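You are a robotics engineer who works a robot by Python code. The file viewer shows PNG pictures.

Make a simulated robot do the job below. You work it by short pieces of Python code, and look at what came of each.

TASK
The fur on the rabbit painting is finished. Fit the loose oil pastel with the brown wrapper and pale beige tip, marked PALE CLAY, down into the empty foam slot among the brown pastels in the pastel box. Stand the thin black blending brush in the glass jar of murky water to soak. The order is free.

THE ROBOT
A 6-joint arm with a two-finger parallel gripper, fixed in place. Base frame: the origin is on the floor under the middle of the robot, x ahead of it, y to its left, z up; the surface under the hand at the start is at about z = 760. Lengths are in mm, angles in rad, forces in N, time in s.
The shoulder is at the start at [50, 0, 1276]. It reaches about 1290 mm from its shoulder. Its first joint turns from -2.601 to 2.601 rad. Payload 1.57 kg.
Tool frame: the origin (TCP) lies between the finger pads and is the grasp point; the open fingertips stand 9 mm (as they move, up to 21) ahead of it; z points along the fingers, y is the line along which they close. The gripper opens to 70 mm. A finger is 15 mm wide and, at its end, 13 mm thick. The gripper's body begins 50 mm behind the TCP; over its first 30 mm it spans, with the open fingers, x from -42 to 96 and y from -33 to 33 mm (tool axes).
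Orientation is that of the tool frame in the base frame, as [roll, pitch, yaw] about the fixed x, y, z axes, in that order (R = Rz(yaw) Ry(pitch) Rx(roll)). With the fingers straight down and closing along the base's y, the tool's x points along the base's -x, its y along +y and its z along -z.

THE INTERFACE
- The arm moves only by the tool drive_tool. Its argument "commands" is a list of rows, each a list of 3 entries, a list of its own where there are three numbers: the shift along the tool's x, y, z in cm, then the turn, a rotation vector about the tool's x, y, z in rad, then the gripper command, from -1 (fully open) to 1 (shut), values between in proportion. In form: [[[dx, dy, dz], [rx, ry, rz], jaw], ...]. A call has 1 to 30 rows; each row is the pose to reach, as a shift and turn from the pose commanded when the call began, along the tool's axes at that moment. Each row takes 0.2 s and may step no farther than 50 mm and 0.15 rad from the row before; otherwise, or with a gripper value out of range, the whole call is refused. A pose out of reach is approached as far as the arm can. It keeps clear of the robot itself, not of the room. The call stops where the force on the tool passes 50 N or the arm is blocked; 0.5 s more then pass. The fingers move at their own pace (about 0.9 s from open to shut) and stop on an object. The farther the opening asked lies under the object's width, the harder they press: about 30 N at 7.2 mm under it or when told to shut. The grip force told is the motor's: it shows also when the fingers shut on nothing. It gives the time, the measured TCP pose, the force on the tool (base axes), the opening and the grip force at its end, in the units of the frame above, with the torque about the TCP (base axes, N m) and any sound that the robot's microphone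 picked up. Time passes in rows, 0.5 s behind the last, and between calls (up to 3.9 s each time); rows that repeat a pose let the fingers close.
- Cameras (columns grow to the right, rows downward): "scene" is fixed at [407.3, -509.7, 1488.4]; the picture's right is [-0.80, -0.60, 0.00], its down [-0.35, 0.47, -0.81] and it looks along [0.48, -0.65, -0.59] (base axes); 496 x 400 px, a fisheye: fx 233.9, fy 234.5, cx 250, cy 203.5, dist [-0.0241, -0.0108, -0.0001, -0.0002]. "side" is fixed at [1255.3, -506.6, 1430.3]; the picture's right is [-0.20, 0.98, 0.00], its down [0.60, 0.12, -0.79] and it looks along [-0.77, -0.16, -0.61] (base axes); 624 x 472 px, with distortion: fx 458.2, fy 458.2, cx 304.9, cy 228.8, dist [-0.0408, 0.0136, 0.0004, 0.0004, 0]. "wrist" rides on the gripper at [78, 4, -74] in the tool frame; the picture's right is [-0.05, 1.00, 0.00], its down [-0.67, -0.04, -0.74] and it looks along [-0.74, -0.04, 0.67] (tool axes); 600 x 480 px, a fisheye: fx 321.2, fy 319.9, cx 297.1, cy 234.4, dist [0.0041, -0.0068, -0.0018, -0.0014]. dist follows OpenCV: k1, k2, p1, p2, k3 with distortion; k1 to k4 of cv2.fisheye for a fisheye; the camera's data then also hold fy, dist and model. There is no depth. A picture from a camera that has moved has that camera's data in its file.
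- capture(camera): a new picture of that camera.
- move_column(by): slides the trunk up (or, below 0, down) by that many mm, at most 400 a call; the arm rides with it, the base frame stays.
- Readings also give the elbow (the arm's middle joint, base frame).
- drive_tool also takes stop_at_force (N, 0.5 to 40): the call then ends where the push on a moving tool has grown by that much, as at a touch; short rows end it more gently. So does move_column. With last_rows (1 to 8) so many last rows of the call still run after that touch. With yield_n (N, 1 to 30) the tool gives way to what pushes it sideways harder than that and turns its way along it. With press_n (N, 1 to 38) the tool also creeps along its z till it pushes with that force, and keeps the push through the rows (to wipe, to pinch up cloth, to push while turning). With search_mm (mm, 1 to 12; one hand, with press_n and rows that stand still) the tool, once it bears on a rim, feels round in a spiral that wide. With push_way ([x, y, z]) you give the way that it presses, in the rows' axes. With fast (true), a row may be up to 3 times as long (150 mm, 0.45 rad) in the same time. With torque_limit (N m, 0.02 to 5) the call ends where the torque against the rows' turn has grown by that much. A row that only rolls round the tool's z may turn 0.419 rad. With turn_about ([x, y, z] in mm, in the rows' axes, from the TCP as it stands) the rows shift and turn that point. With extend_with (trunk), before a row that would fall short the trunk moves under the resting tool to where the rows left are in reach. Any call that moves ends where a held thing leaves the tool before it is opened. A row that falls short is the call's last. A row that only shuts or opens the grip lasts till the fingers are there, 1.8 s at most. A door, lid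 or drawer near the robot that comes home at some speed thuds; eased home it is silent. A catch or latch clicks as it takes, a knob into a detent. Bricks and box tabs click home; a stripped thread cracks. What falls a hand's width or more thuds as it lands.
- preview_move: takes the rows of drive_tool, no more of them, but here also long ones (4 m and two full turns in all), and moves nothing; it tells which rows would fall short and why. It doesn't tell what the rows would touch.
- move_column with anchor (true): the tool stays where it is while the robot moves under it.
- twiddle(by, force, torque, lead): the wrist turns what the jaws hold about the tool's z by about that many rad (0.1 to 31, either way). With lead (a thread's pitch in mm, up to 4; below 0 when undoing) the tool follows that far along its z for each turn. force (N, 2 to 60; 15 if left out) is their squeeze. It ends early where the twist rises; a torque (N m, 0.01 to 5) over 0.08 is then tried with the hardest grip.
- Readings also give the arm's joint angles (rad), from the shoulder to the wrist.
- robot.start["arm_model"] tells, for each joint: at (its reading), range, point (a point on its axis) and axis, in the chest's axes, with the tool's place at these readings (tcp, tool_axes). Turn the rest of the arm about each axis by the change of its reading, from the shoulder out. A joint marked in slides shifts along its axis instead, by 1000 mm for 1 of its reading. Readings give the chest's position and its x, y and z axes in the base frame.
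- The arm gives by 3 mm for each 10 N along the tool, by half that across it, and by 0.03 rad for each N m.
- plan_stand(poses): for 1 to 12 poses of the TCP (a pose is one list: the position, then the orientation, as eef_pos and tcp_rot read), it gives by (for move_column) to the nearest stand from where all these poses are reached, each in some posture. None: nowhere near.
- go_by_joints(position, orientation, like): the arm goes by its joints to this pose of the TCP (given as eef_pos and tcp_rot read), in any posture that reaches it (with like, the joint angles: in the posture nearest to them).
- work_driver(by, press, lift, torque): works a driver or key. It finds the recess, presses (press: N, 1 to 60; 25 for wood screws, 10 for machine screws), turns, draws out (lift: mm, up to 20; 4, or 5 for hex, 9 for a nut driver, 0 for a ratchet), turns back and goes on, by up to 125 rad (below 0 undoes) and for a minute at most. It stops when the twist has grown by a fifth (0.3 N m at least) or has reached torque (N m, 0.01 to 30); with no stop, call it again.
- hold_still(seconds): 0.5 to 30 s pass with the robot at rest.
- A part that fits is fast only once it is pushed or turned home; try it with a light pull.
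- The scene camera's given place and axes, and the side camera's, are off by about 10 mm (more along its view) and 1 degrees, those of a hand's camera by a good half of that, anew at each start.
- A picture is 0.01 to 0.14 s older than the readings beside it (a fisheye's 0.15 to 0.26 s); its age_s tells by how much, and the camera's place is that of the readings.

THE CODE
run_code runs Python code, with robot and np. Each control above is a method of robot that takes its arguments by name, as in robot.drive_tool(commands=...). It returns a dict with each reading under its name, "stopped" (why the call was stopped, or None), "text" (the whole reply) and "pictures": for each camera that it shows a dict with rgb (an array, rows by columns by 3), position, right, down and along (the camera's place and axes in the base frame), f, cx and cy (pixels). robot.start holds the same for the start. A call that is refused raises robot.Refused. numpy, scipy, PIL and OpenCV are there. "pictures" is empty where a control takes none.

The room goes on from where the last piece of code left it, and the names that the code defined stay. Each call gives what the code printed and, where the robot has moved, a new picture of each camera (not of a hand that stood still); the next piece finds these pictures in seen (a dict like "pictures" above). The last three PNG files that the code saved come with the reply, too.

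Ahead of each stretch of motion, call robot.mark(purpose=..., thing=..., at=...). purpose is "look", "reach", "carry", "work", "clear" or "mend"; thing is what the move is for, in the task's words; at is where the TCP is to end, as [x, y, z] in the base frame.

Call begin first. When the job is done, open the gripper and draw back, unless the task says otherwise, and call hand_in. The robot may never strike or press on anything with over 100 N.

Request:
begin()

```text
The code runs in /workdir/runs/start0.
t: 0.0
eef_pos: [214.3, -684.6, 1089.9]
tcp_rot: [3.141, 0.0, 3.142]
contact_force: [0.3, 0.7, -0.1]
torque: [-0.01, 0.0, 0.0]
width: 69.4
grip_force: 0.0
joint angles: [1.335, 0.0, 0.112, 0.112, 0.0, -1.571, -1.335]
elbow: [191.4, -586.4, 1276.3]
trunk travel left (down, up): [-771.0, 199.0]
chest position: [-1.3, -0.2, 1275.7]
chest axes: [[1.0, 0.0001, 0.0], [-0.0001, 1.0, 0.0], [0.0, 0.0, 1.0]]
at 0 s; pictures: scene, wrist, side
```

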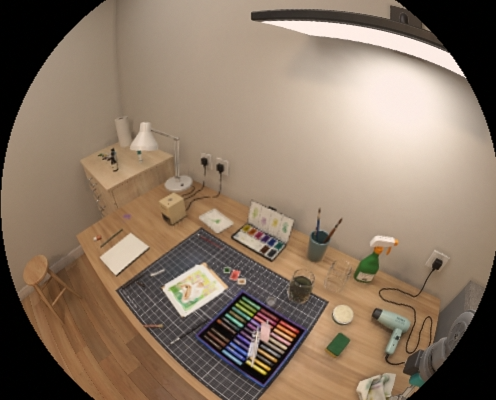

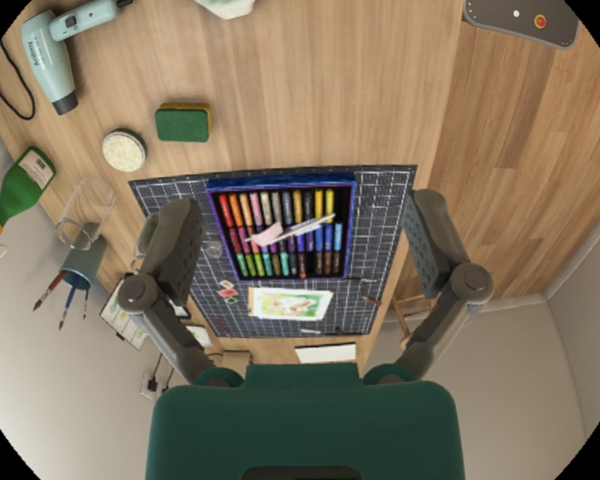

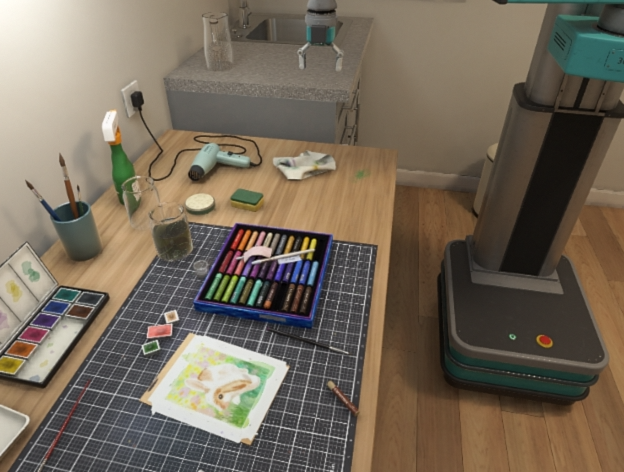

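```python
import cv2, json
from PIL import Image
s=robot.start
print(s.keys())
for k,v in s.items():
    if k!='pictures': print(k,v)
for c,p in s['pictures'].items():
    print(c,{k:v for k,v in p.items() if k!='rgb'})
def crop(p,box,sc,name):
    im=Image.fromarray(p['rgb'] if isinstance(p,dict) else p).crop(box)
    im=im.resize((int(im.width*sc),int(im.height*sc)),Image.LANCZOS); im.save(name)
P=s['pictures']
crop(P['side'],(130,170,400,440),4,'a.png')
crop(P['scene'],(110,230,350,400),5,'b.png')
crop(P['wrist'],(180,150,420,350),5,'c.png')
```

```text
dict_keys(['stopped', 'text', 't', 'eef_pos', 'tcp_rot', 'contact_force', 'torque', 'width', 'grip_force', 'joint angles', 'elbow', 'trunk travel left (down, up)', 'chest position', 'chest axes', 'pictures', 'arm_model'])
stopped None
text t: 0.0
eef_pos: [214.3, -684.6, 1089.9]
tcp_rot: [3.141, 0.0, 3.142]
contact_force: [0.3, 0.7, -0.1]
torque: [-0.01, 0.0, 0.0]
width: 69.4
grip_force: 0.0
joint angles: [1.335, 0.0, 0.112, 0.112, 0.0, -1.571, -1.335]
elbow: [191.4, -586.4, 1276.3]
trunk travel left (down, up): [-771.0, 199.0]
chest position: [-1.3, -0.2, 1275.7]
chest axes: [[1.0, 0.0001, 0.0], [-0.0001, 1.0, 0.0], [0.0, 0.0, 1.0]]
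t 0.0
eef_pos [214.3, -684.6, 1089.9]
tcp_rot [3.141, 0.0, 3.142]
contact_force [0.3, 0.7, -0.1]
torque [-0.01, 0.0, 0.0]
width 69.4
grip_force 0.0
joint angles [1.335, 0.0, 0.112, 0.112, 0.0, -1.571, -1.335]
elbow [191.4, -586.4, 1276.3]
trunk travel left (down, up) [-771.0, 199.0]
chest position [-1.3, -0.2, 1275.7]
chest axes [[1.0, 0.0001, 0.0], [-0.0001, 1.0, 0.0], [0.0, 0.0, 1.0]]
arm_model {'at': [1.33553, 0.0, 0.1124, 0.1124, -0.00017, -1.5708, -1.3357], 'range': [[-2.56563, 2.56563], [0.0, 0.0], [0.0, 0.31416], [0.0, 0.31416], [-2.86234, 2.86234], [-2.00713, 2.00713], [-3.00197, 3.00197]], 'point': [[50.0, 0.1, -109.8], [50.1, 0.1, 0.2], [160.2, -459.4, 0.2], [191.0, -588.2, 0.2], [191.0, -588.2, 0.2], [214.3, -685.5, 0.2], [214.3, -685.5, -64.8]], 'axis': [[0.0, 0.0, -1.0], [0.0, 0.0, 0.0], [0.233, -0.9725, 0.0], [0.233, -0.9725, 0.0], [0.233, -0.9725, 0.0], [-0.9725, -0.233, 0.0001], [-0.0001, -0.0001, -1.0]], 'slides': [False, False, True, True, False, False, False], 'tcp': [214.3, -685.5, -185.9], 'tool_axes': [[-1.0, 0.0, 0.0001], [-0.0001, 1.0, -0.0001], [-0.0001, -0.0001, -1.0]]}
scene {'position': array([ 407.3, -509.7, 1488.4]), 'right': array([-0.7994, -0.6008,  0.    ]), 'down': array([-0.3546,  0.4717, -0.8073]), 'along': array([ 0.485 , -0.6454, -0.5901]), 'f': 233.9, 'cx': 250.0, 'cy': 203.5, 'fy': 234.5, 'dist': array([-0.0241, -0.0108, -0.0001, -0.0002]), 'model': 'fisheye', 'age_s': 0.192}
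wrist {'position': array([ 137.7, -680.9, 1162.9]), 'right': array([5.200e-02, 9.987e-01, 8.000e-04]), 'down': array([ 0.667 , -0.0354,  0.7443]), 'along': array([ 0.7433, -0.0381, -0.6679]), 'f': 321.2, 'cx': 297.1, 'cy': 234.4, 'fy': 319.9, 'dist': array([ 0.0041, -0.0068, -0.0018, -0.0014]), 'model': 'fisheye', 'age_s': 0.212}
side {'position': array([1255.3, -506.6, 1430.3]), 'right': array([-0.2006,  0.9797,  0.    ]), 'down': array([ 0.6017,  0.1232, -0.7891]), 'along': array([-0.7731, -0.1583, -0.6142]), 'f': 458.2, 'cx': 304.9, 'cy': 228.8, 'fy': 458.2, 'dist': array([-0.0408,  0.0136,  0.0004,  0.0004,  0.    ]), 'model': 'radial', 'age_s': 0.114}
at 0 s; pictures: a.png, b.png, c.png
```

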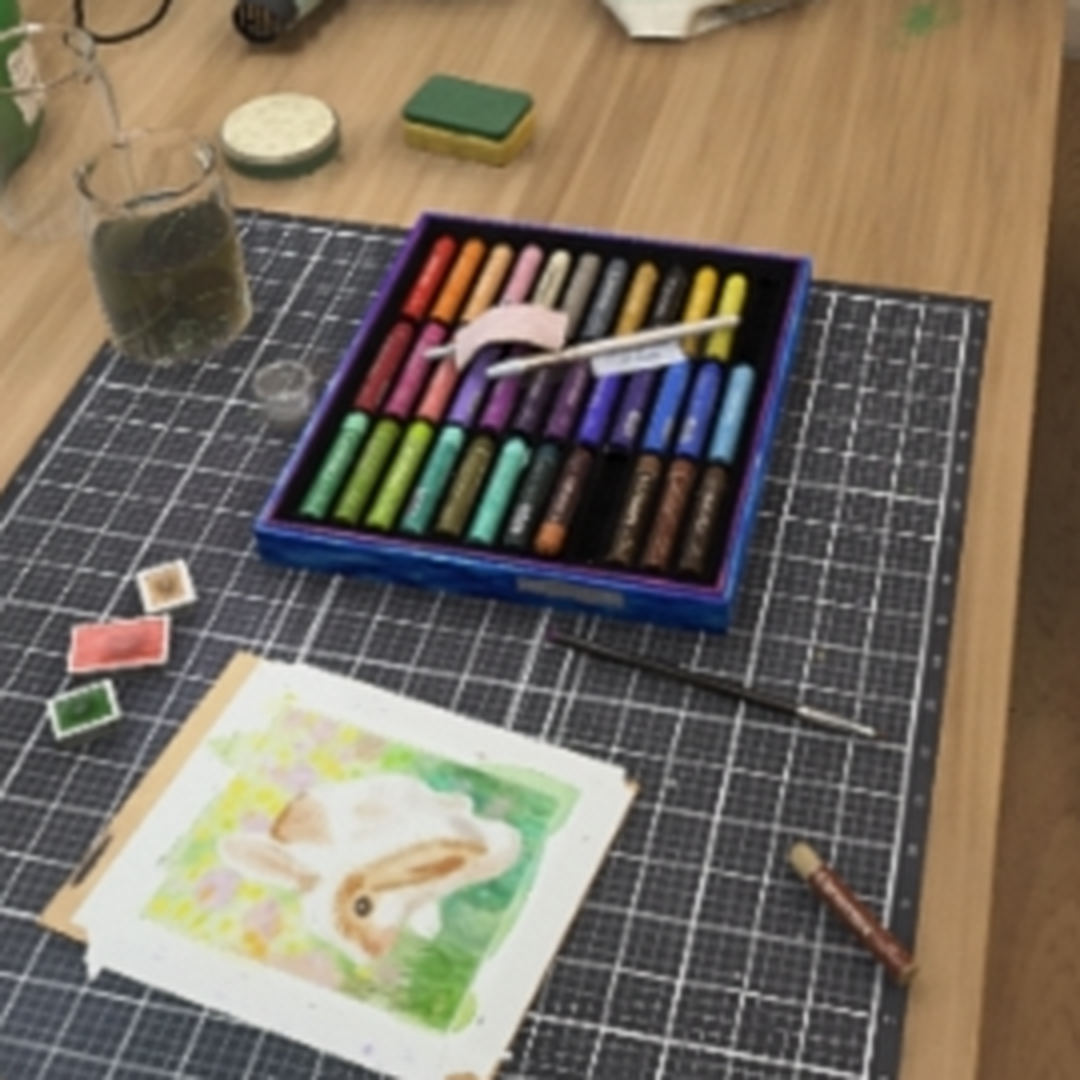

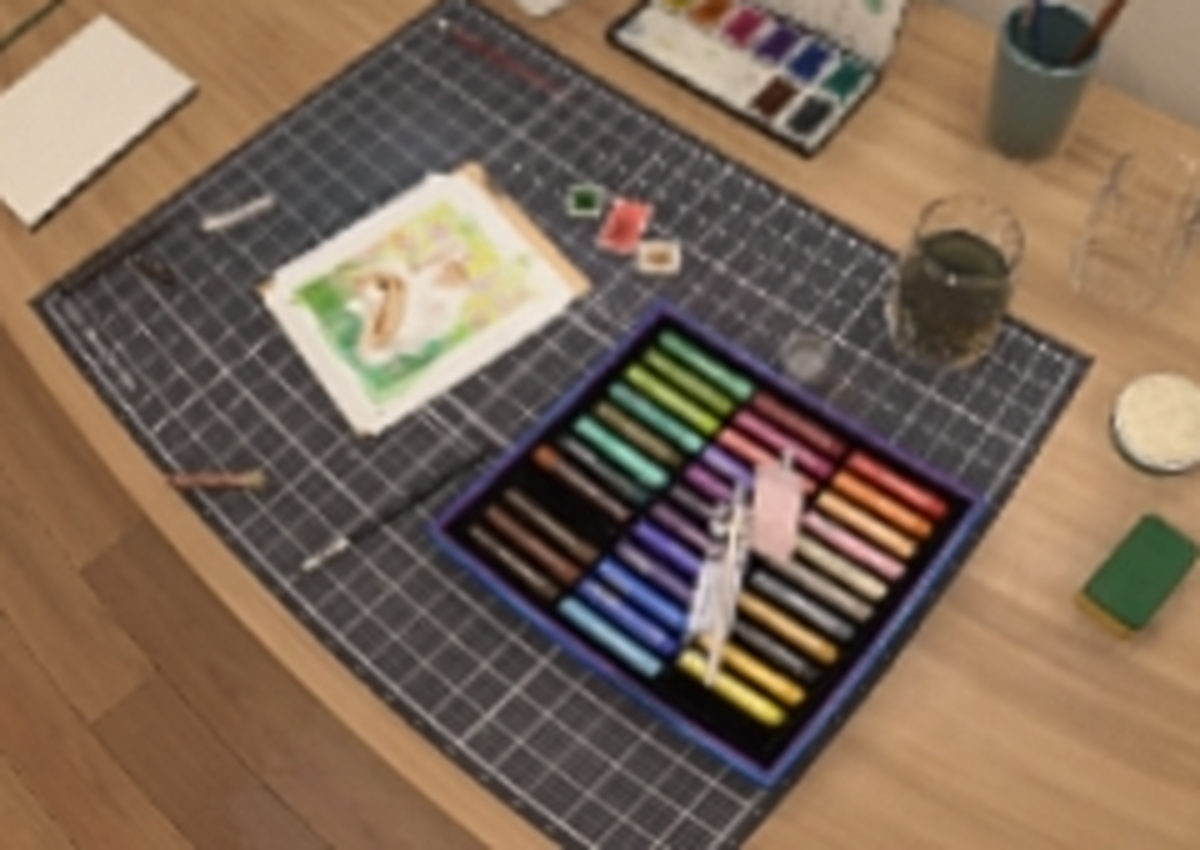

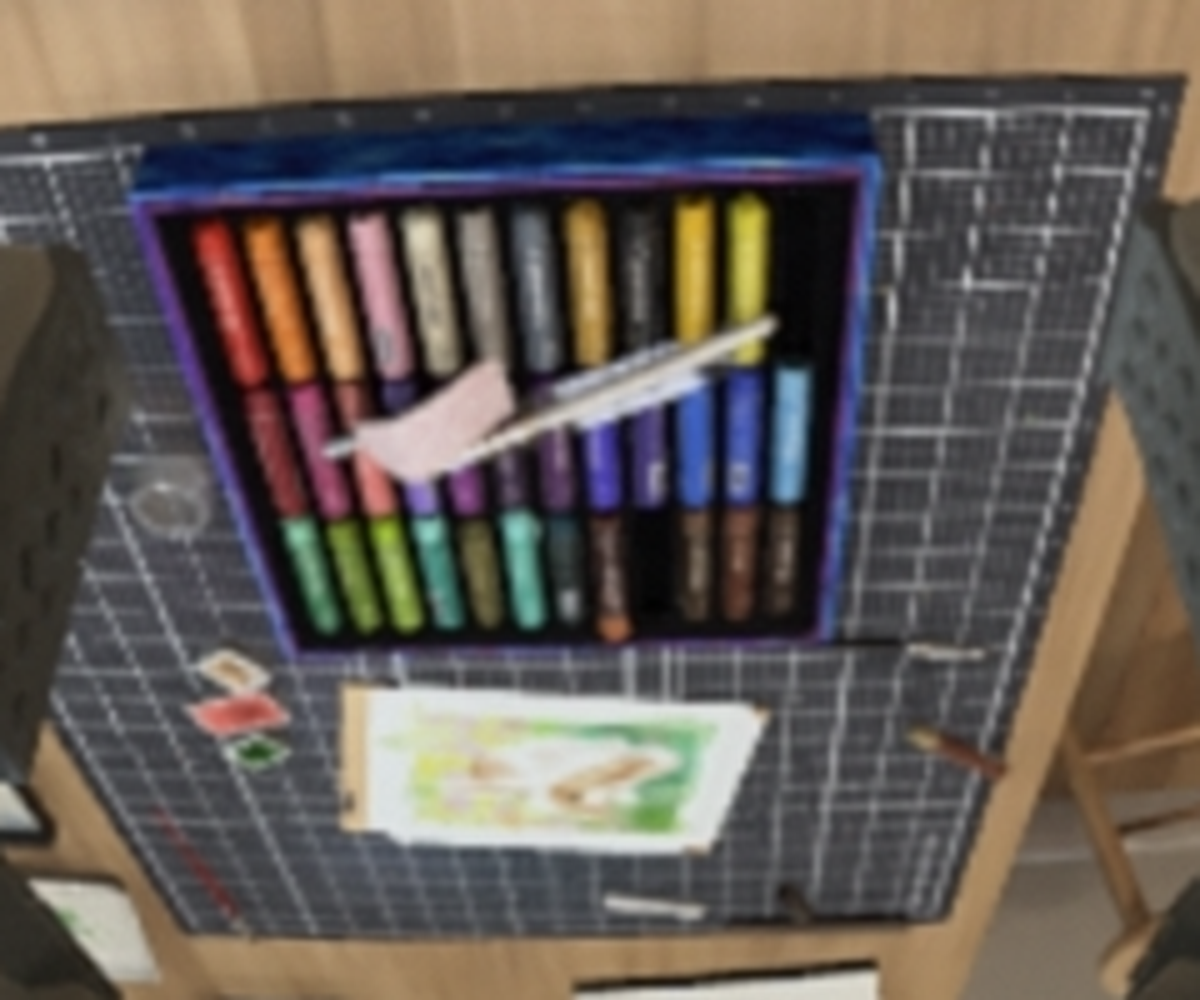

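```python
from scipy.spatial.transform import Rotation as Rot
from scipy.optimize import least_squares
def K(p): return np.array([[p['f'],0,p['cx']],[0,p['fy'],p['cy']],[0,0,1.]])
def Rc(p):
    R=np.array([p['right'],p['down'],p['along']]).T
    u,_,vt=np.linalg.svd(R); return u@vt
def ray(p,uv):
    a=np.array(uv,float).reshape(1,1,2)
    if p['model']=='fisheye': n=cv2.fisheye.undistortPoints(a,K(p),np.array(p['dist'],float))
    else: n=cv2.undistortPoints(a,K(p),np.array(p['dist'],float))
    d=Rc(p)@np.array([*n.ravel(),1]); return d/np.linalg.norm(d)
def onz(p,uv,z):
    d=ray(p,uv); o=np.array(p['position']); return o+d*(z-o[2])/d[2]
def proj(p,X):
    X=np.array(X,float).reshape(-1,3); c=(X-p['position'])@Rc(p)
    if p['model']=='fisheye':
        r=np.hypot(c[:,0],c[:,1]); th=np.arctan2(r,c[:,2]); k=p['dist']
        td=th*(1+k[0]*th**2+k[1]*th**4+k[2]*th**6+k[3]*th**8)
        return np.c_[p['f']*td*c[:,0]/r+p['cx'],p['fy']*td*c[:,1]/r+p['cy']]
    return cv2.projectPoints(c,np.zeros(3),np.zeros(3),K(p),np.array(p['dist'],float))[0].reshape(-1,2)
def tri(obs):
    A=np.zeros((3,3));b=np.zeros(3)
    for p,uv in obs:
        d=ray(p,uv);M=np.eye(3)-np.outer(d,d);A+=M;b+=M@p['position']
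    X=np.linalg.solve(A,b); return X,[np.round(proj(p,X)[0]-uv,1) for p,uv in obs]
np.set_printoptions(precision=3,suppress=True,linewidth=150)
sa=lambda x,y:(130+(x+.5)/4-.5,170+(y+.5)/4-.5)
sb=lambda x,y:(110+(x+.5)/5-.5,230+(y+.5)/5-.5)
sc=lambda x,y:(180+(x+.5)/5-.5,150+(y+.5)/5-.5)
pts={'boxSE':(sa(731,600),sb(430,527),sc(832,645)),
'boxSW':(sa(254,526),sb(663,297),sc(287,660)),
'boxNW':(sa(423,212),sb(986,498),sc(132,197)),
'boxNE':(sa(811,259),sb(769,786),sc(880,158)),
'matNE':(sa(992,299),None,sc(1185,75)),
'pastel tip':(sa(797,848),sb(264,479),sc(912,735)),
'pastel end':(sa(908,977),sb(167,481),sc(1006,773)),
'brush tip':(sa(875,735),sb(303,566),sc(986,655)),
'brush ferr':(sa(800,712),sb(346,542),sc(908,650)),
'brush end':(sa(549,636),sb(492,452),None),
'redpan':(sa(119,642),sb(625,224),sc(240,714)),
'greenpan':(sa(83,706),sb(585,200),sc(256,752)),
'tanpan':(sa(166,585),sb(659,257),sc(232,672)),
'paper':(sa(637,786),sb(364,436),sc(768,710)),
}
for k,v in pts.items():
    obs=[(P[c],uv) for c,uv in zip(['side','scene','wrist'],v) if uv]
    X,e=tri(obs); print(k,X,e,[onz(p,uv,765).round(0) for p,uv in obs])
crop(P['scene'],(80,200,200,320),8,'a.png')
crop(P['wrist'],(280,260,400,360),9,'b.png')
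crop(P['side'],(260,310,380,430),9,'c.png')
```

```text
boxSE [ 703.494 -610.877  785.488] [array([-2.8, -1.4]), array([-2.1,  2. ]), array([-2.1,  0.1])] [array([ 688., -608.,  765.]), array([ 712., -624.,  765.]), array([ 734., -602.,  765.])]
boxSW [ 702.569 -844.255  785.549] [array([-2.7, -2.2]), array([-2.3,  2.1]), array([-2.2, -0.2])] [array([ 689., -847.,  765.]), array([ 711., -866.,  765.]), array([ 734., -848.,  765.])]
boxNW [ 441.507 -842.83   781.907] [array([-0.8, -2.1]), array([-2.5,  0.7]), array([-2. , -2.3])] [array([ 428., -847.,  765.]), array([ 436., -857.,  765.]), array([ 460., -848.,  765.])]
boxNE [ 441.479 -609.699  781.314] [array([-0.2, -1.3]), array([-1.7,  0.1]), array([-1.5, -1.8])] [array([ 426., -611.,  765.]), array([ 438., -615.,  765.]), array([ 458., -604.,  765.])]
matNE [ 431.418 -504.61   757.252] [array([ 0.2, -0. ]), array([-0.3,  0. ])] [array([ 441., -505.,  765.]), array([ 426., -508.,  765.])]
pastel tip [ 816.519 -560.664  767.987] [array([-2.8, -0.4]), array([-1.2,  1.9]), array([-1.4,  0.9])] [array([ 814., -556.,  765.]), array([ 821., -569.,  765.]), array([ 818., -557.,  765.])]
pastel end [ 864.555 -507.051  767.027] [array([-1.7, -0.1]), array([-1.,  2.]), array([-2. ,  1.2])] [array([ 863., -504.,  765.]), array([ 869., -515.,  765.]), array([ 863., -502.,  765.])]
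brush tip [ 750.924 -535.073  765.246] [array([-1.8, -0.6]), array([-1.4,  1.9]), array([-2.3,  0.7])] [array([ 751., -532.,  765.]), array([ 753., -544.,  765.]), array([ 749., -530.,  765.])]
brush ferr [ 744.359 -570.036  763.967] [array([-2.1, -0.6]), array([-1.2,  1.6]), array([-1.4,  0.5])] [array([ 746., -566.,  765.]), array([ 745., -577.,  765.]), array([ 741., -567.,  765.])]
brush end [ 721.931 -691.481  759.975] [array([-1.7, -0.5]), array([-0.6,  0.7])] [array([ 727., -687.,  765.]), array([ 720., -694.,  765.])]
redpan [ 771.508 -884.484  771.283] [array([-2.8, -2.2]), array([-2.3,  2.3]), array([-2.5,  0.2])] [array([ 771., -881.,  765.]), array([ 775., -902.,  765.]), array([ 781., -881.,  765.])]
greenpan [ 809.189 -884.215  771.086] [array([-3. , -1.9]), array([-1.9,  2.3]), array([-2.1,  0.4])] [array([ 808., -880.,  765.]), array([ 814., -901.,  765.]), array([ 817., -882.,  765.])]
tanpan [ 733.842 -878.288  770.483] [array([-2.6, -2.3]), array([-2.2,  1.9]), array([-2. , -0.4])] [array([ 734., -874.,  765.]), array([ 735., -893.,  765.]), array([ 744., -877.,  765.])]
paper [ 794.774 -633.579  762.009] [array([-2.5, -1.1]), array([-1.7,  2. ]), array([-2.1,  0.6])] [array([ 798., -628.,  765.]), array([ 795., -643.,  765.]), array([ 788., -629.,  765.])]
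at 0 s; pictures: a.png, b.png, c.png
```

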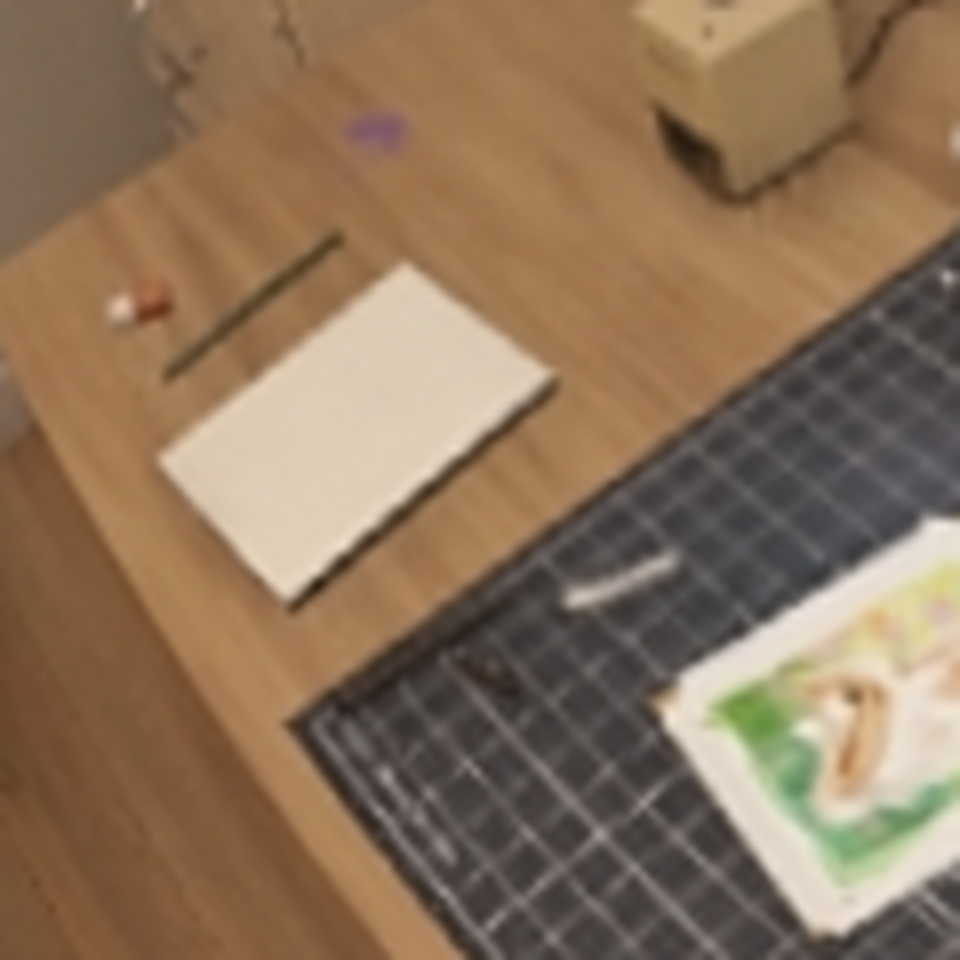

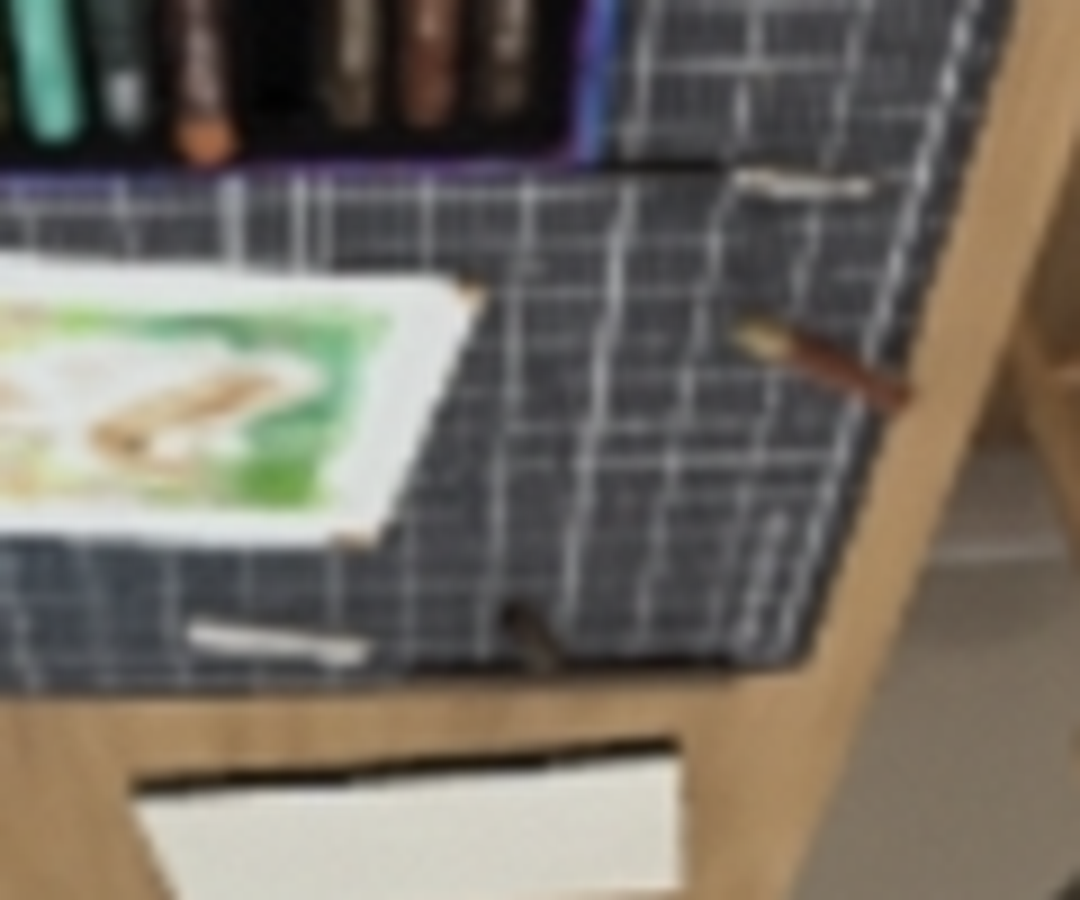

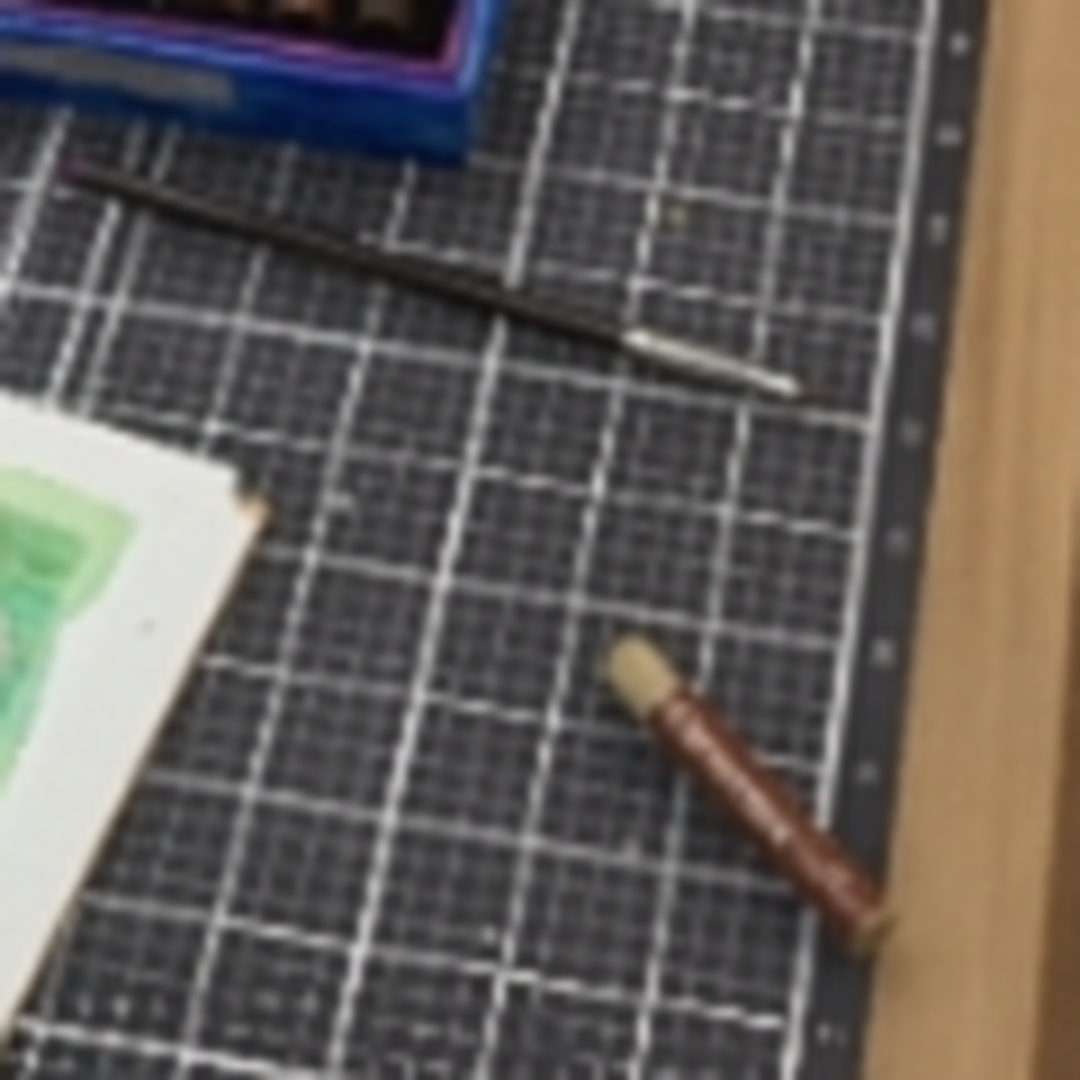

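```python
def ortho(p,x0,x1,y0,y1,z,res=0.25):
    # picture: columns = +y, rows = +x
    xs=np.arange(x0,x1,res); ys=np.arange(y0,y1,res)
    Y,X=np.meshgrid(ys,xs)
    uv=proj(p,np.c_[X.ravel(),Y.ravel(),np.full(X.size,z)]).reshape(*X.shape,2).astype(np.float32)
    return cv2.remap(np.ascontiguousarray(p['rgb']),uv[...,0],uv[...,1],cv2.INTER_CUBIC)
def avgcap(c,n=8):
    ps=[robot.capture(camera=c)['pictures'][c] for _ in range(n)]
    q=dict(ps[-1]); q['fl']=np.mean([p['rgb'].astype(np.float32) for p in ps],0); q['rgb']=q['fl'].round().astype(np.uint8); return q
A0={c:avgcap(c) for c in ['side','scene','wrist']}
def gam(im,g=0.5): return (255*(np.clip(im,0,255)/255.)**g).astype(np.uint8)
crop(gam(A0['side']['fl']),(235,260,325,335),12,'a.png')
crop(A0['side'],(110,165,230,285),9,'b.png')
Image.fromarray(ortho(A0['side'],400,960,-1050,-470,762,0.5)).save('c.png')
def RR(rpy): return Rot.from_euler('xyz',rpy).as_matrix()
def rowto(p0,R0,p,R,jaw):
    return [list(map(float,R0.T@(np.array(p)-p0)/10)),list(map(float,Rot.from_matrix(R0.T@R).as_rotvec())),float(jaw)]
def Rdown(yawdeg): return Rot.from_euler('z',yawdeg,degrees=True).as_matrix()@np.diag([-1.,1,-1])
p0=np.array(s['eef_pos']);R0=RR(s['tcp_rot'])
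print(robot.preview_move(commands=[rowto(p0,R0,[640,-660,880],Rdown(10),0),rowto(p0,R0,[840,-534,780],Rdown(48),0)])['text'])
```

```text
would fall short: row 1, 2 (row 1: the arm can't take that pose from this posture; short by 473.0 mm and 0.175 rad; no clear posture reaches the last pose from here; with extend_with the robot looks for a place from which the rows are in reach)
at 0 s; pictures: scene, wrist, side, a.png, b.png, c.png
```

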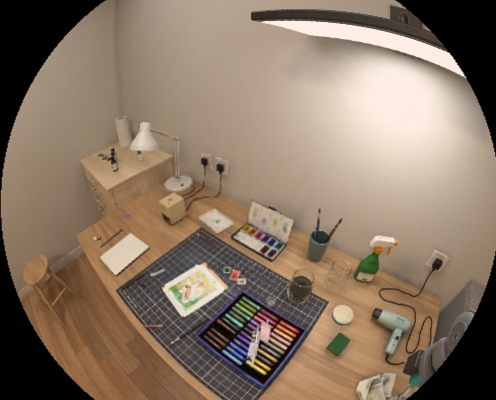

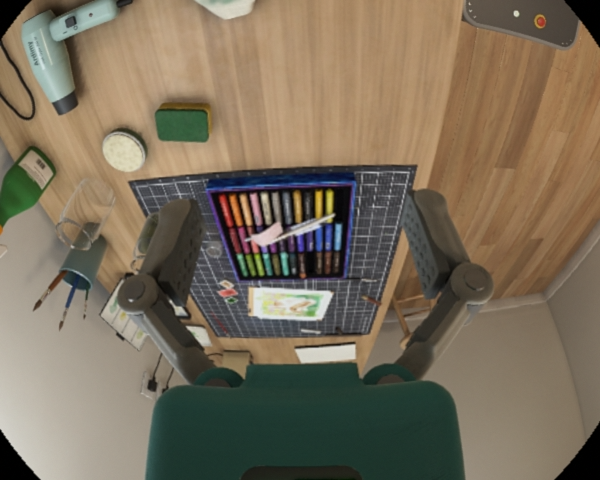

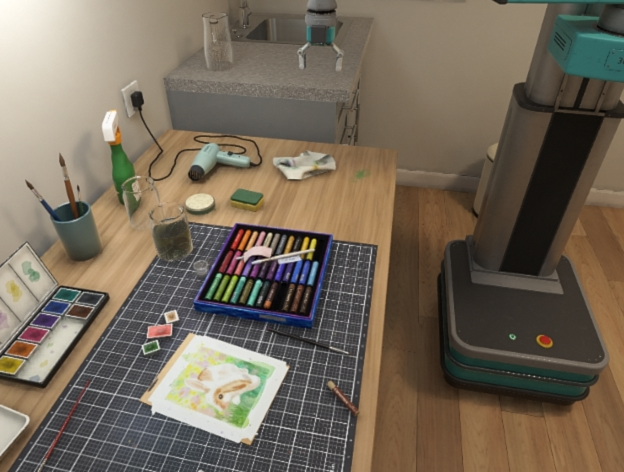

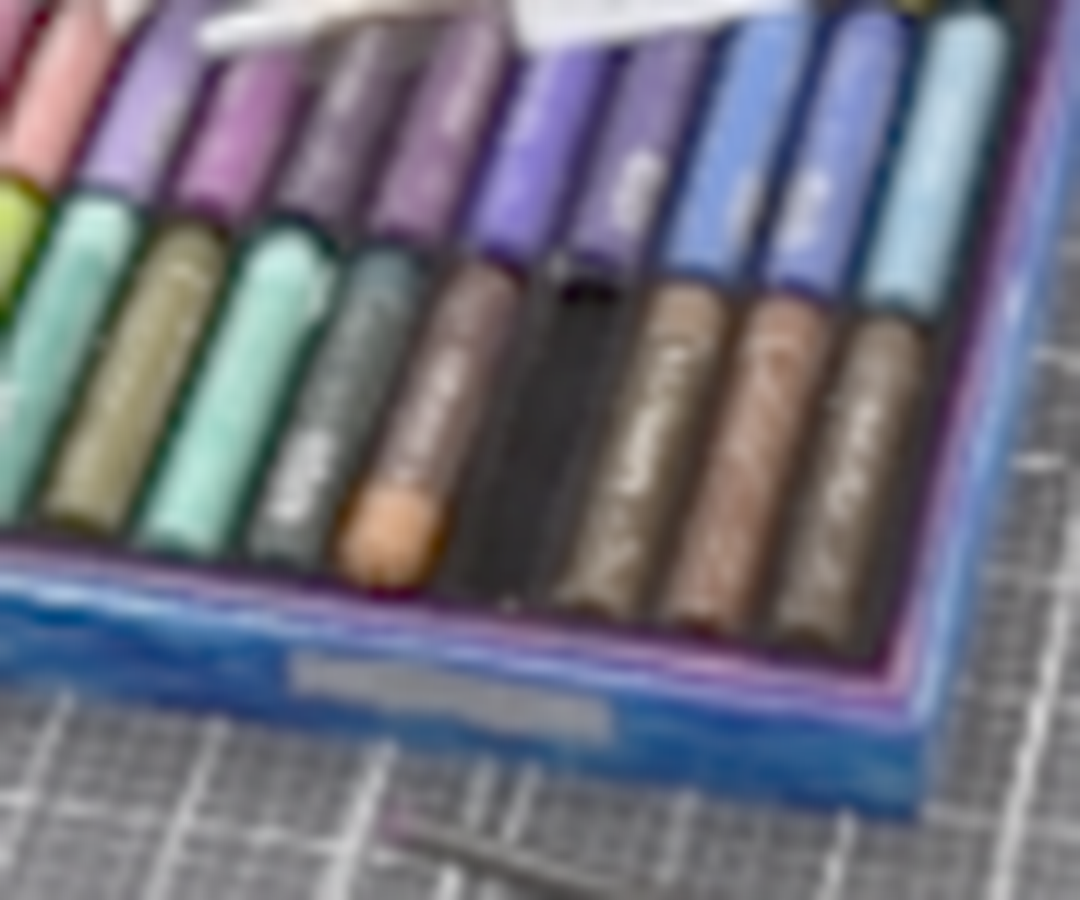

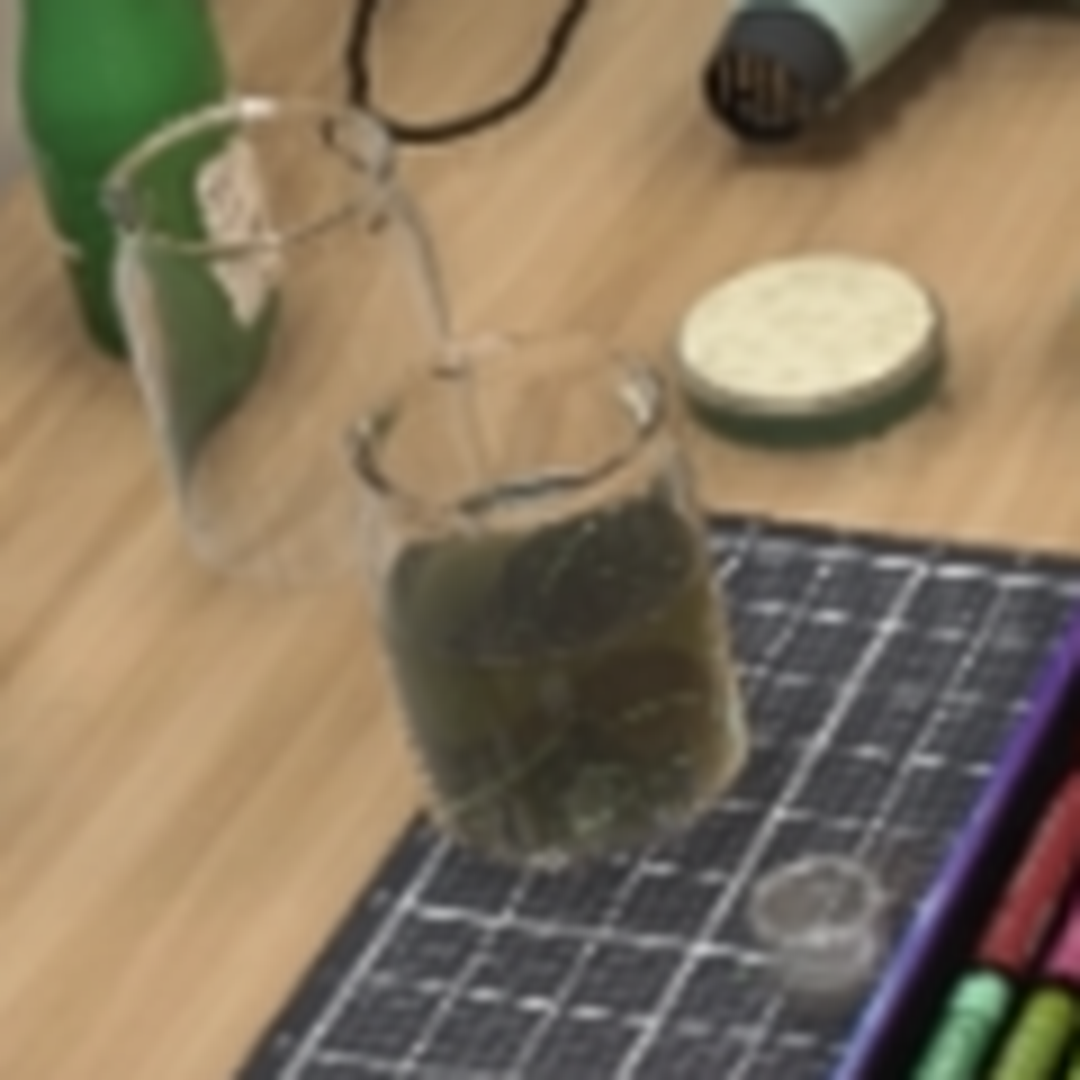

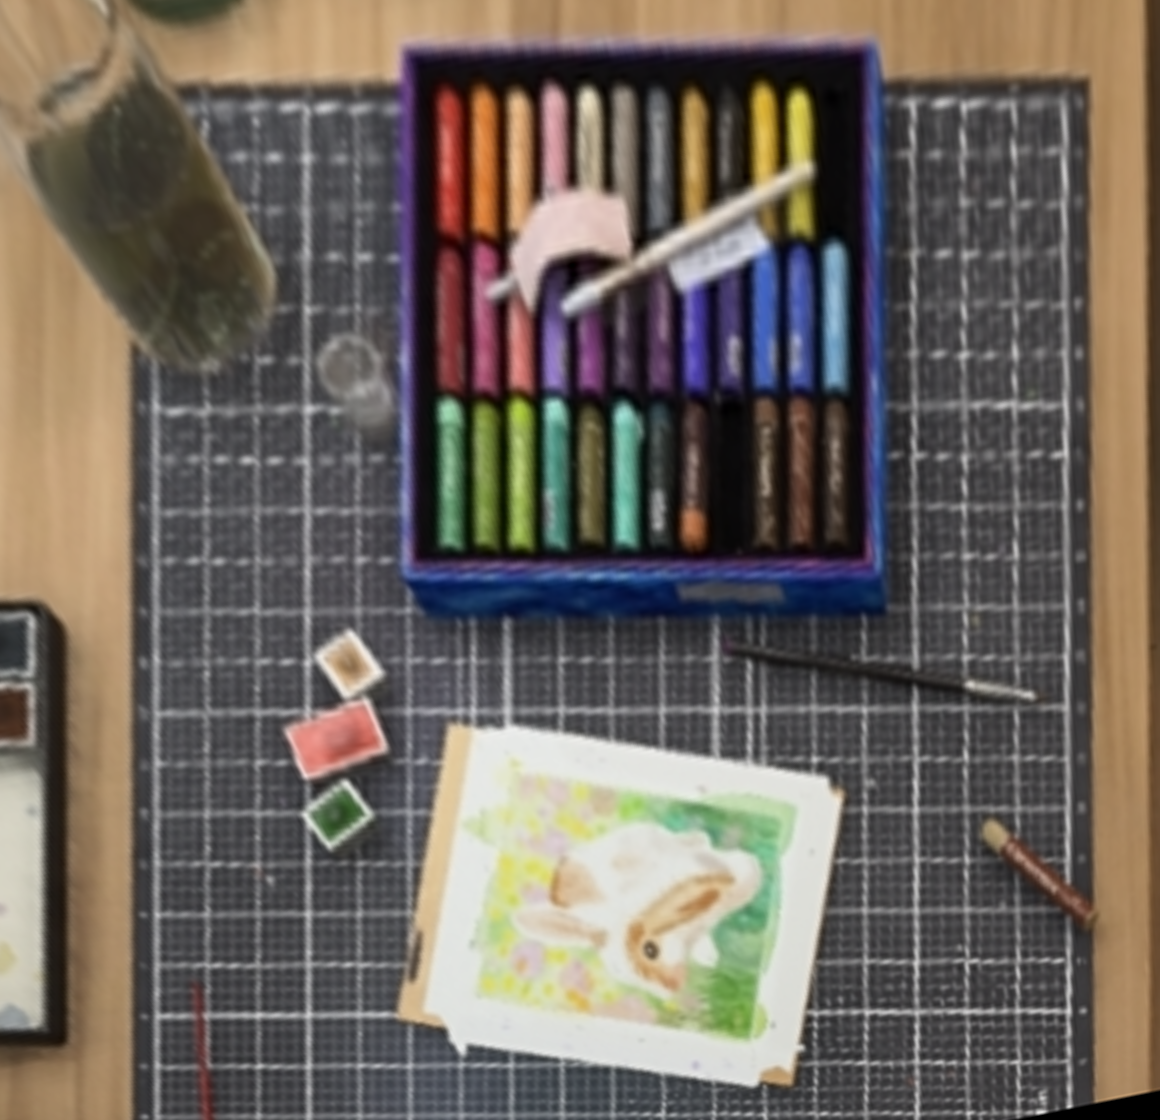

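```python
for dz in [-5,-20,-40,-60,-80,-100,-150,-200,-300,20,50,100,150]:
    print(dz,robot.preview_move(commands=[rowto(p0,R0,p0+[0,0,dz],R0,0)])['text'])
print(robot.preview_move(commands=[rowto(p0,R0,[640,-660,1090],Rdown(10),0),rowto(p0,R0,[840,-534,1090],Rdown(48),0)])['text'])
def pose(p,R): return [*map(float,p),*map(float,Rot.from_matrix(R).as_euler('xyz'))]
print(robot.plan_stand(poses=[pose([840,-534,780],Rdown(48)),pose([655,-680,790],Rdown(0))])['text'])
print(robot.plan_stand(poses=[pose([840,-534,780],Rdown(48)),pose([655,-680,860],Rdown(0))])['text'])
```

```text
-5 would fall short: row 1 (row 1: the arm can't take that pose from this posture; short by 5.0 mm and 0.0 rad; no clear posture reaches the last pose from here; with extend_with the robot looks for a place from which the rows are in reach)
-20 would fall short: row 1 (row 1: the arm can't take that pose from this posture; short by 20.0 mm and 0.0 rad; no clear posture reaches the last pose from here; with extend_with the robot looks for a place from which the rows are in reach)
-40 would fall short: row 1 (row 1: the arm can't take that pose from this posture; short by 39.0 mm and 0.0 rad; no clear posture reaches the last pose from here; with extend_with the robot looks for a place from which the rows are in reach)
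-60 would fall short: row 1 (row 1: the arm can't take that pose from this posture; short by 60.0 mm and 0.0 rad; no clear posture reaches the last pose from here; with extend_with the robot looks for a place from which the rows are in reach)
-80 would fall short: row 1 (row 1: the arm can't take that pose from this posture; short by 79.0 mm and 0.0 rad; no clear posture reaches the last pose from here; with extend_with the robot looks for a place from which the rows are in reach)
-100 would fall short: row 1 (row 1: the arm can't take that pose from this posture; short by 99.0 mm and 0.0 rad; the last pose is in reach with the trunk moved by -100.0 mm; with extend_with the robot looks for a place from which the rows are in reach)
-150 would fall short: row 1 (row 1: the arm can't take that pose from this posture; short by 149.0 mm and 0.0 rad; the last pose is in reach with the trunk moved by -150.0 mm; with extend_with the robot looks for a place from which the rows are in reach)
-200 would fall short: row 1 (row 1: the arm can't take that pose from this posture; short by 199.0 mm and 0.0 rad; the last pose is in reach with the trunk moved by -200.0 mm; with extend_with the robot looks for a place from which the rows are in reach)
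-300 would fall short: row 1 (row 1: the arm can't take that pose from this posture; short by 299.0 mm and 0.0 rad; the last pose is in reach with the trunk moved by -300.0 mm; with extend_with the robot looks for a place from which the rows are in reach)
20 would fall short: row 1 (row 1: the arm can't take that pose from this posture; short by 20.0 mm and 0.0 rad; no clear posture reaches the last pose from here; with extend_with the robot looks for a place from which the rows are in reach)
50 would fall short: row 1 (row 1: the arm can't take that pose from this posture; short by 51.0 mm and 0.0 rad; the last pose is in reach with the trunk moved by 50.0 mm; with extend_with the robot looks for a place from which the rows are in reach)
100 would fall short: row 1 (row 1: the arm can't take that pose from this posture; short by 101.0 mm and 0.0 rad; the last pose is in reach with the trunk moved by 100.0 mm; with extend_with the robot looks for a place from which the rows are in reach)
150 would fall short: row 1 (row 1: the arm can't take that pose from this posture; short by 151.0 mm and 0.0 rad; the last pose is in reach with the trunk moved by 150.0 mm; with extend_with the robot looks for a place from which the rows are in reach)
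every row is in reach
by: None
by: None
at 0 s; pictures: scene, wrist, side
```

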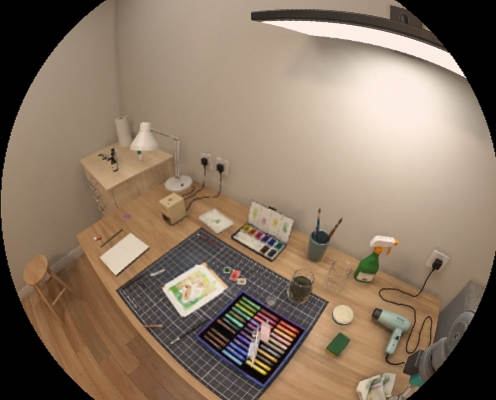

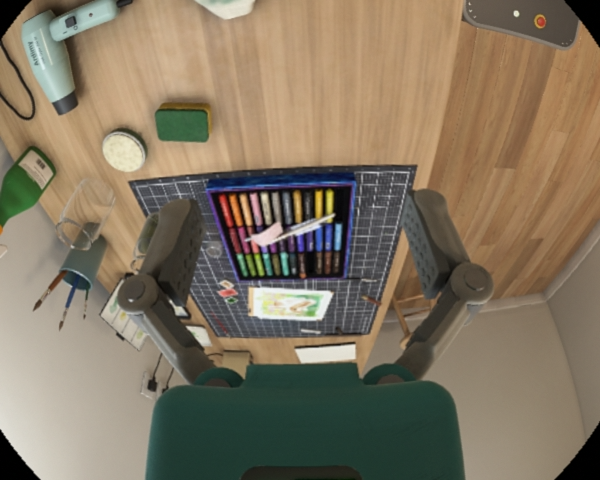

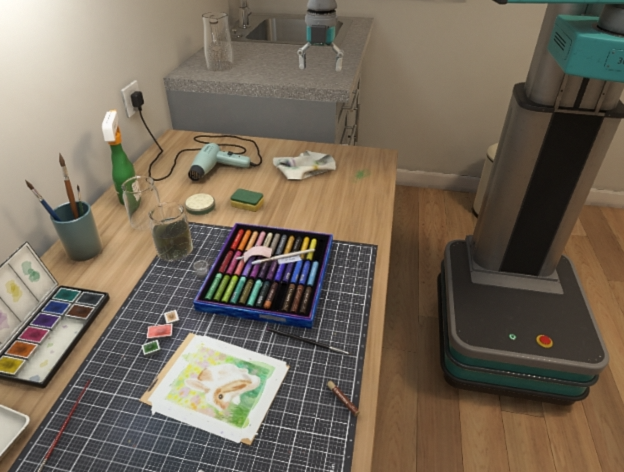

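```python
st={'p':p0.copy(),'R':Rdown(0),'jaw':-1.0}
log=[]
def show(r):
    st['last']=r; log.append(r)
    print(r['text'])
    return r
def jawof(w): return 1-2*w/70.
def col(by,**k):
    z0=st.get('last',s)['eef_pos'][2]
    r=robot.move_column(by=float(by),**k)
    st['p']=st['p']+[0,0,(r['eef_pos'][2]-z0) if r['stopped'] else by]
    return show(r)
def ease(n): 
    t=np.arange(1,n+1)/n; return 0.5-0.5*np.cos(np.pi*t)
def mkrows(p,R,jaw,n):
    p=np.array(p,float); rv=Rot.from_matrix(st['R'].T@R).as_rotvec()
    return [rowto(st['p'],st['R'],st['p']+(p-st['p'])*u,st['R']@Rot.from_rotvec(rv*u).as_matrix(),jaw) for u in ease(n)]
def go(p,R=None,jaw=None,n=None,**k):
    R=st['R'] if R is None else R; jaw=st['jaw'] if jaw is None else jaw
    p=np.array(p,float)
    if len(p)==2: p=np.r_[p,st['p'][2]]
    if n is None: n=max(2,int(np.ceil(max(np.linalg.norm(p-st['p'])/45,Rot.from_matrix(st['R'].T@R).magnitude()/0.14)*1.58)))
    r=robot.drive_tool(commands=mkrows(p,R,jaw,n),**k)
    st.update(p=p,R=R,jaw=jaw); return show(r)
V=[]
def snap(n=6):
    q=avgcap('wrist',n); r=st.get('last',s); q['tcp']=np.array(r['eef_pos']); q['Rt']=RR(r['tcp_rot']); q['w']=r['width']; V.append(q); return q
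q=A0['wrist']; q['tcp']=p0; q['Rt']=R0; q['w']=69.4; V.append(q)
robot.mark(purpose='reach',thing='loose oil pastel marked PALE CLAY',at=[839,-531,786])
col(-235)
robot.capture(camera='wrist'); snap()
go([600,-615],Rdown(8),jawof(26))
robot.capture(camera='wrist'); q=snap()
crop(q,(0,0,600,480),2,'a.png')
```

```text
t: 3.0
eef_pos: [213.5, -685.4, 852.9]
tcp_rot: [3.141, 0.0, 3.142]
contact_force: [0.6, 0.4, -0.1]
torque: [0.01, -0.01, 0.0]
width: 69.4
grip_force: 0.0
joint angles: [1.337, 0.0, 0.112, 0.112, 0.0, -1.571, -1.337]
elbow: [191.7, -585.4, 1039.5]
trunk travel left (down, up): [-536.0, 434.0]
chest position: [-0.7, 0.3, 1039.2]
chest axes: [[1.0, 0.0, 0.0], [0.0, 1.0, 0.0], [0.0, 0.0, 1.0]]
t: 6.3
eef_pos: [599.9, -616.9, 854.6]
tcp_rot: [3.14, -0.005, -3.006]
contact_force: [0.4, -0.2, 0.3]
torque: [-0.02, 0.0, 0.02]
width: 26.2
grip_force: 0.0
joint angles: [0.841, 0.0, 0.173, 0.173, -0.003, -1.576, -0.977]
elbow: [533.4, -543.9, 1040.1]
joints allow a turn about the tool's z of: [3.84, -1.92]
trunk travel left (down, up): [-536.0, 434.0]
chest position: [0.0, 0.4, 1039.6]
chest axes: [[1.0, 0.0, 0.0], [0.0, 1.0, 0.0], [0.0, 0.0, 1.0]]
at 6 s; pictures: scene, wrist, side, a.png
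```

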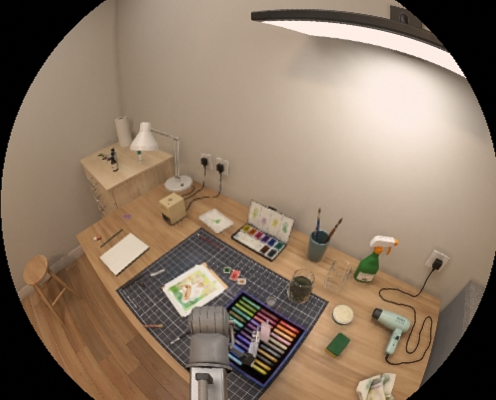

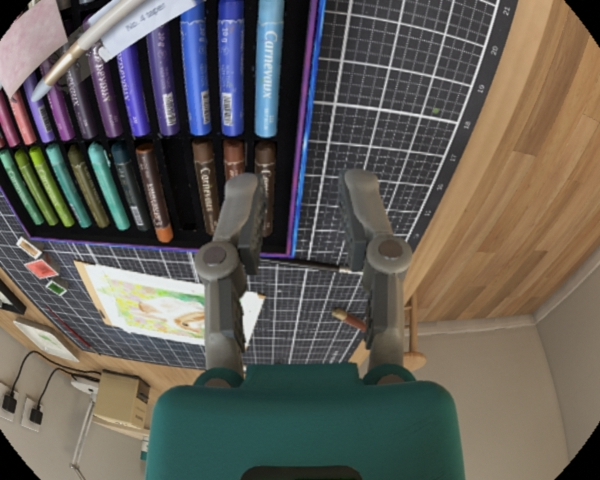

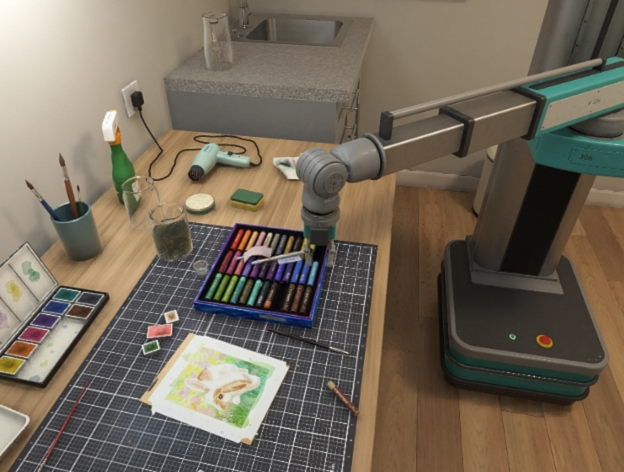

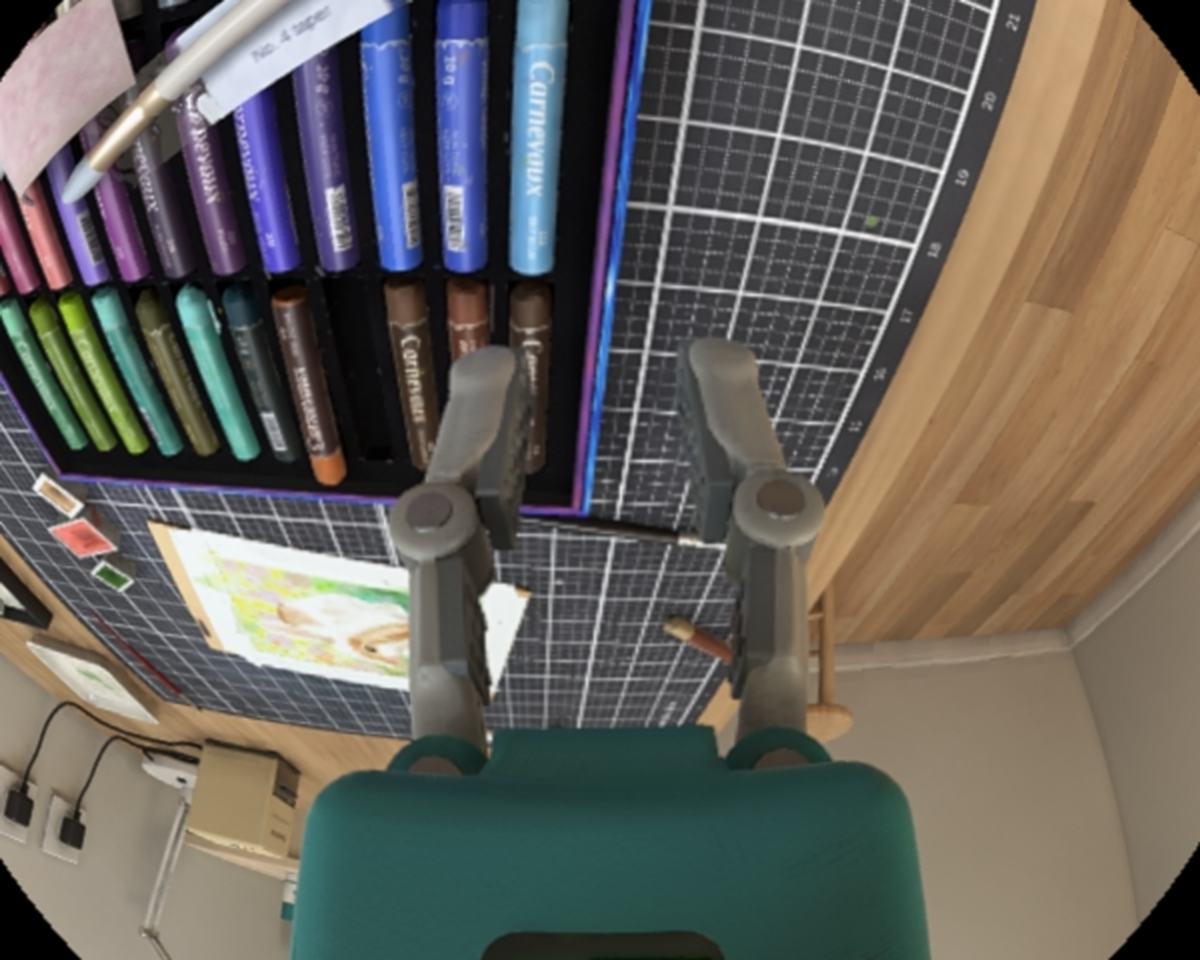

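```python
q2=snap(24); V.pop(-2)
print(q2['position'],Rc(q2))
crop(np.clip(q2['fl']*5,0,255).astype(np.uint8),(125,120,245,260),8,'a.png')
o=ortho(q2,600,720,-740,-590,779,0.125); Image.fromarray(gam(o,0.5)).save('b.png')
crop(q2,(190,150,420,300),5,'c.png')
S2=avgcap('side')
```

```text
[ 522.3 -622.9  928.3] [[-0.083  0.669  0.738]
 [ 0.997  0.054  0.063]
 [ 0.002  0.741 -0.671]]
at 6 s; pictures: a.png, b.png, c.png
```

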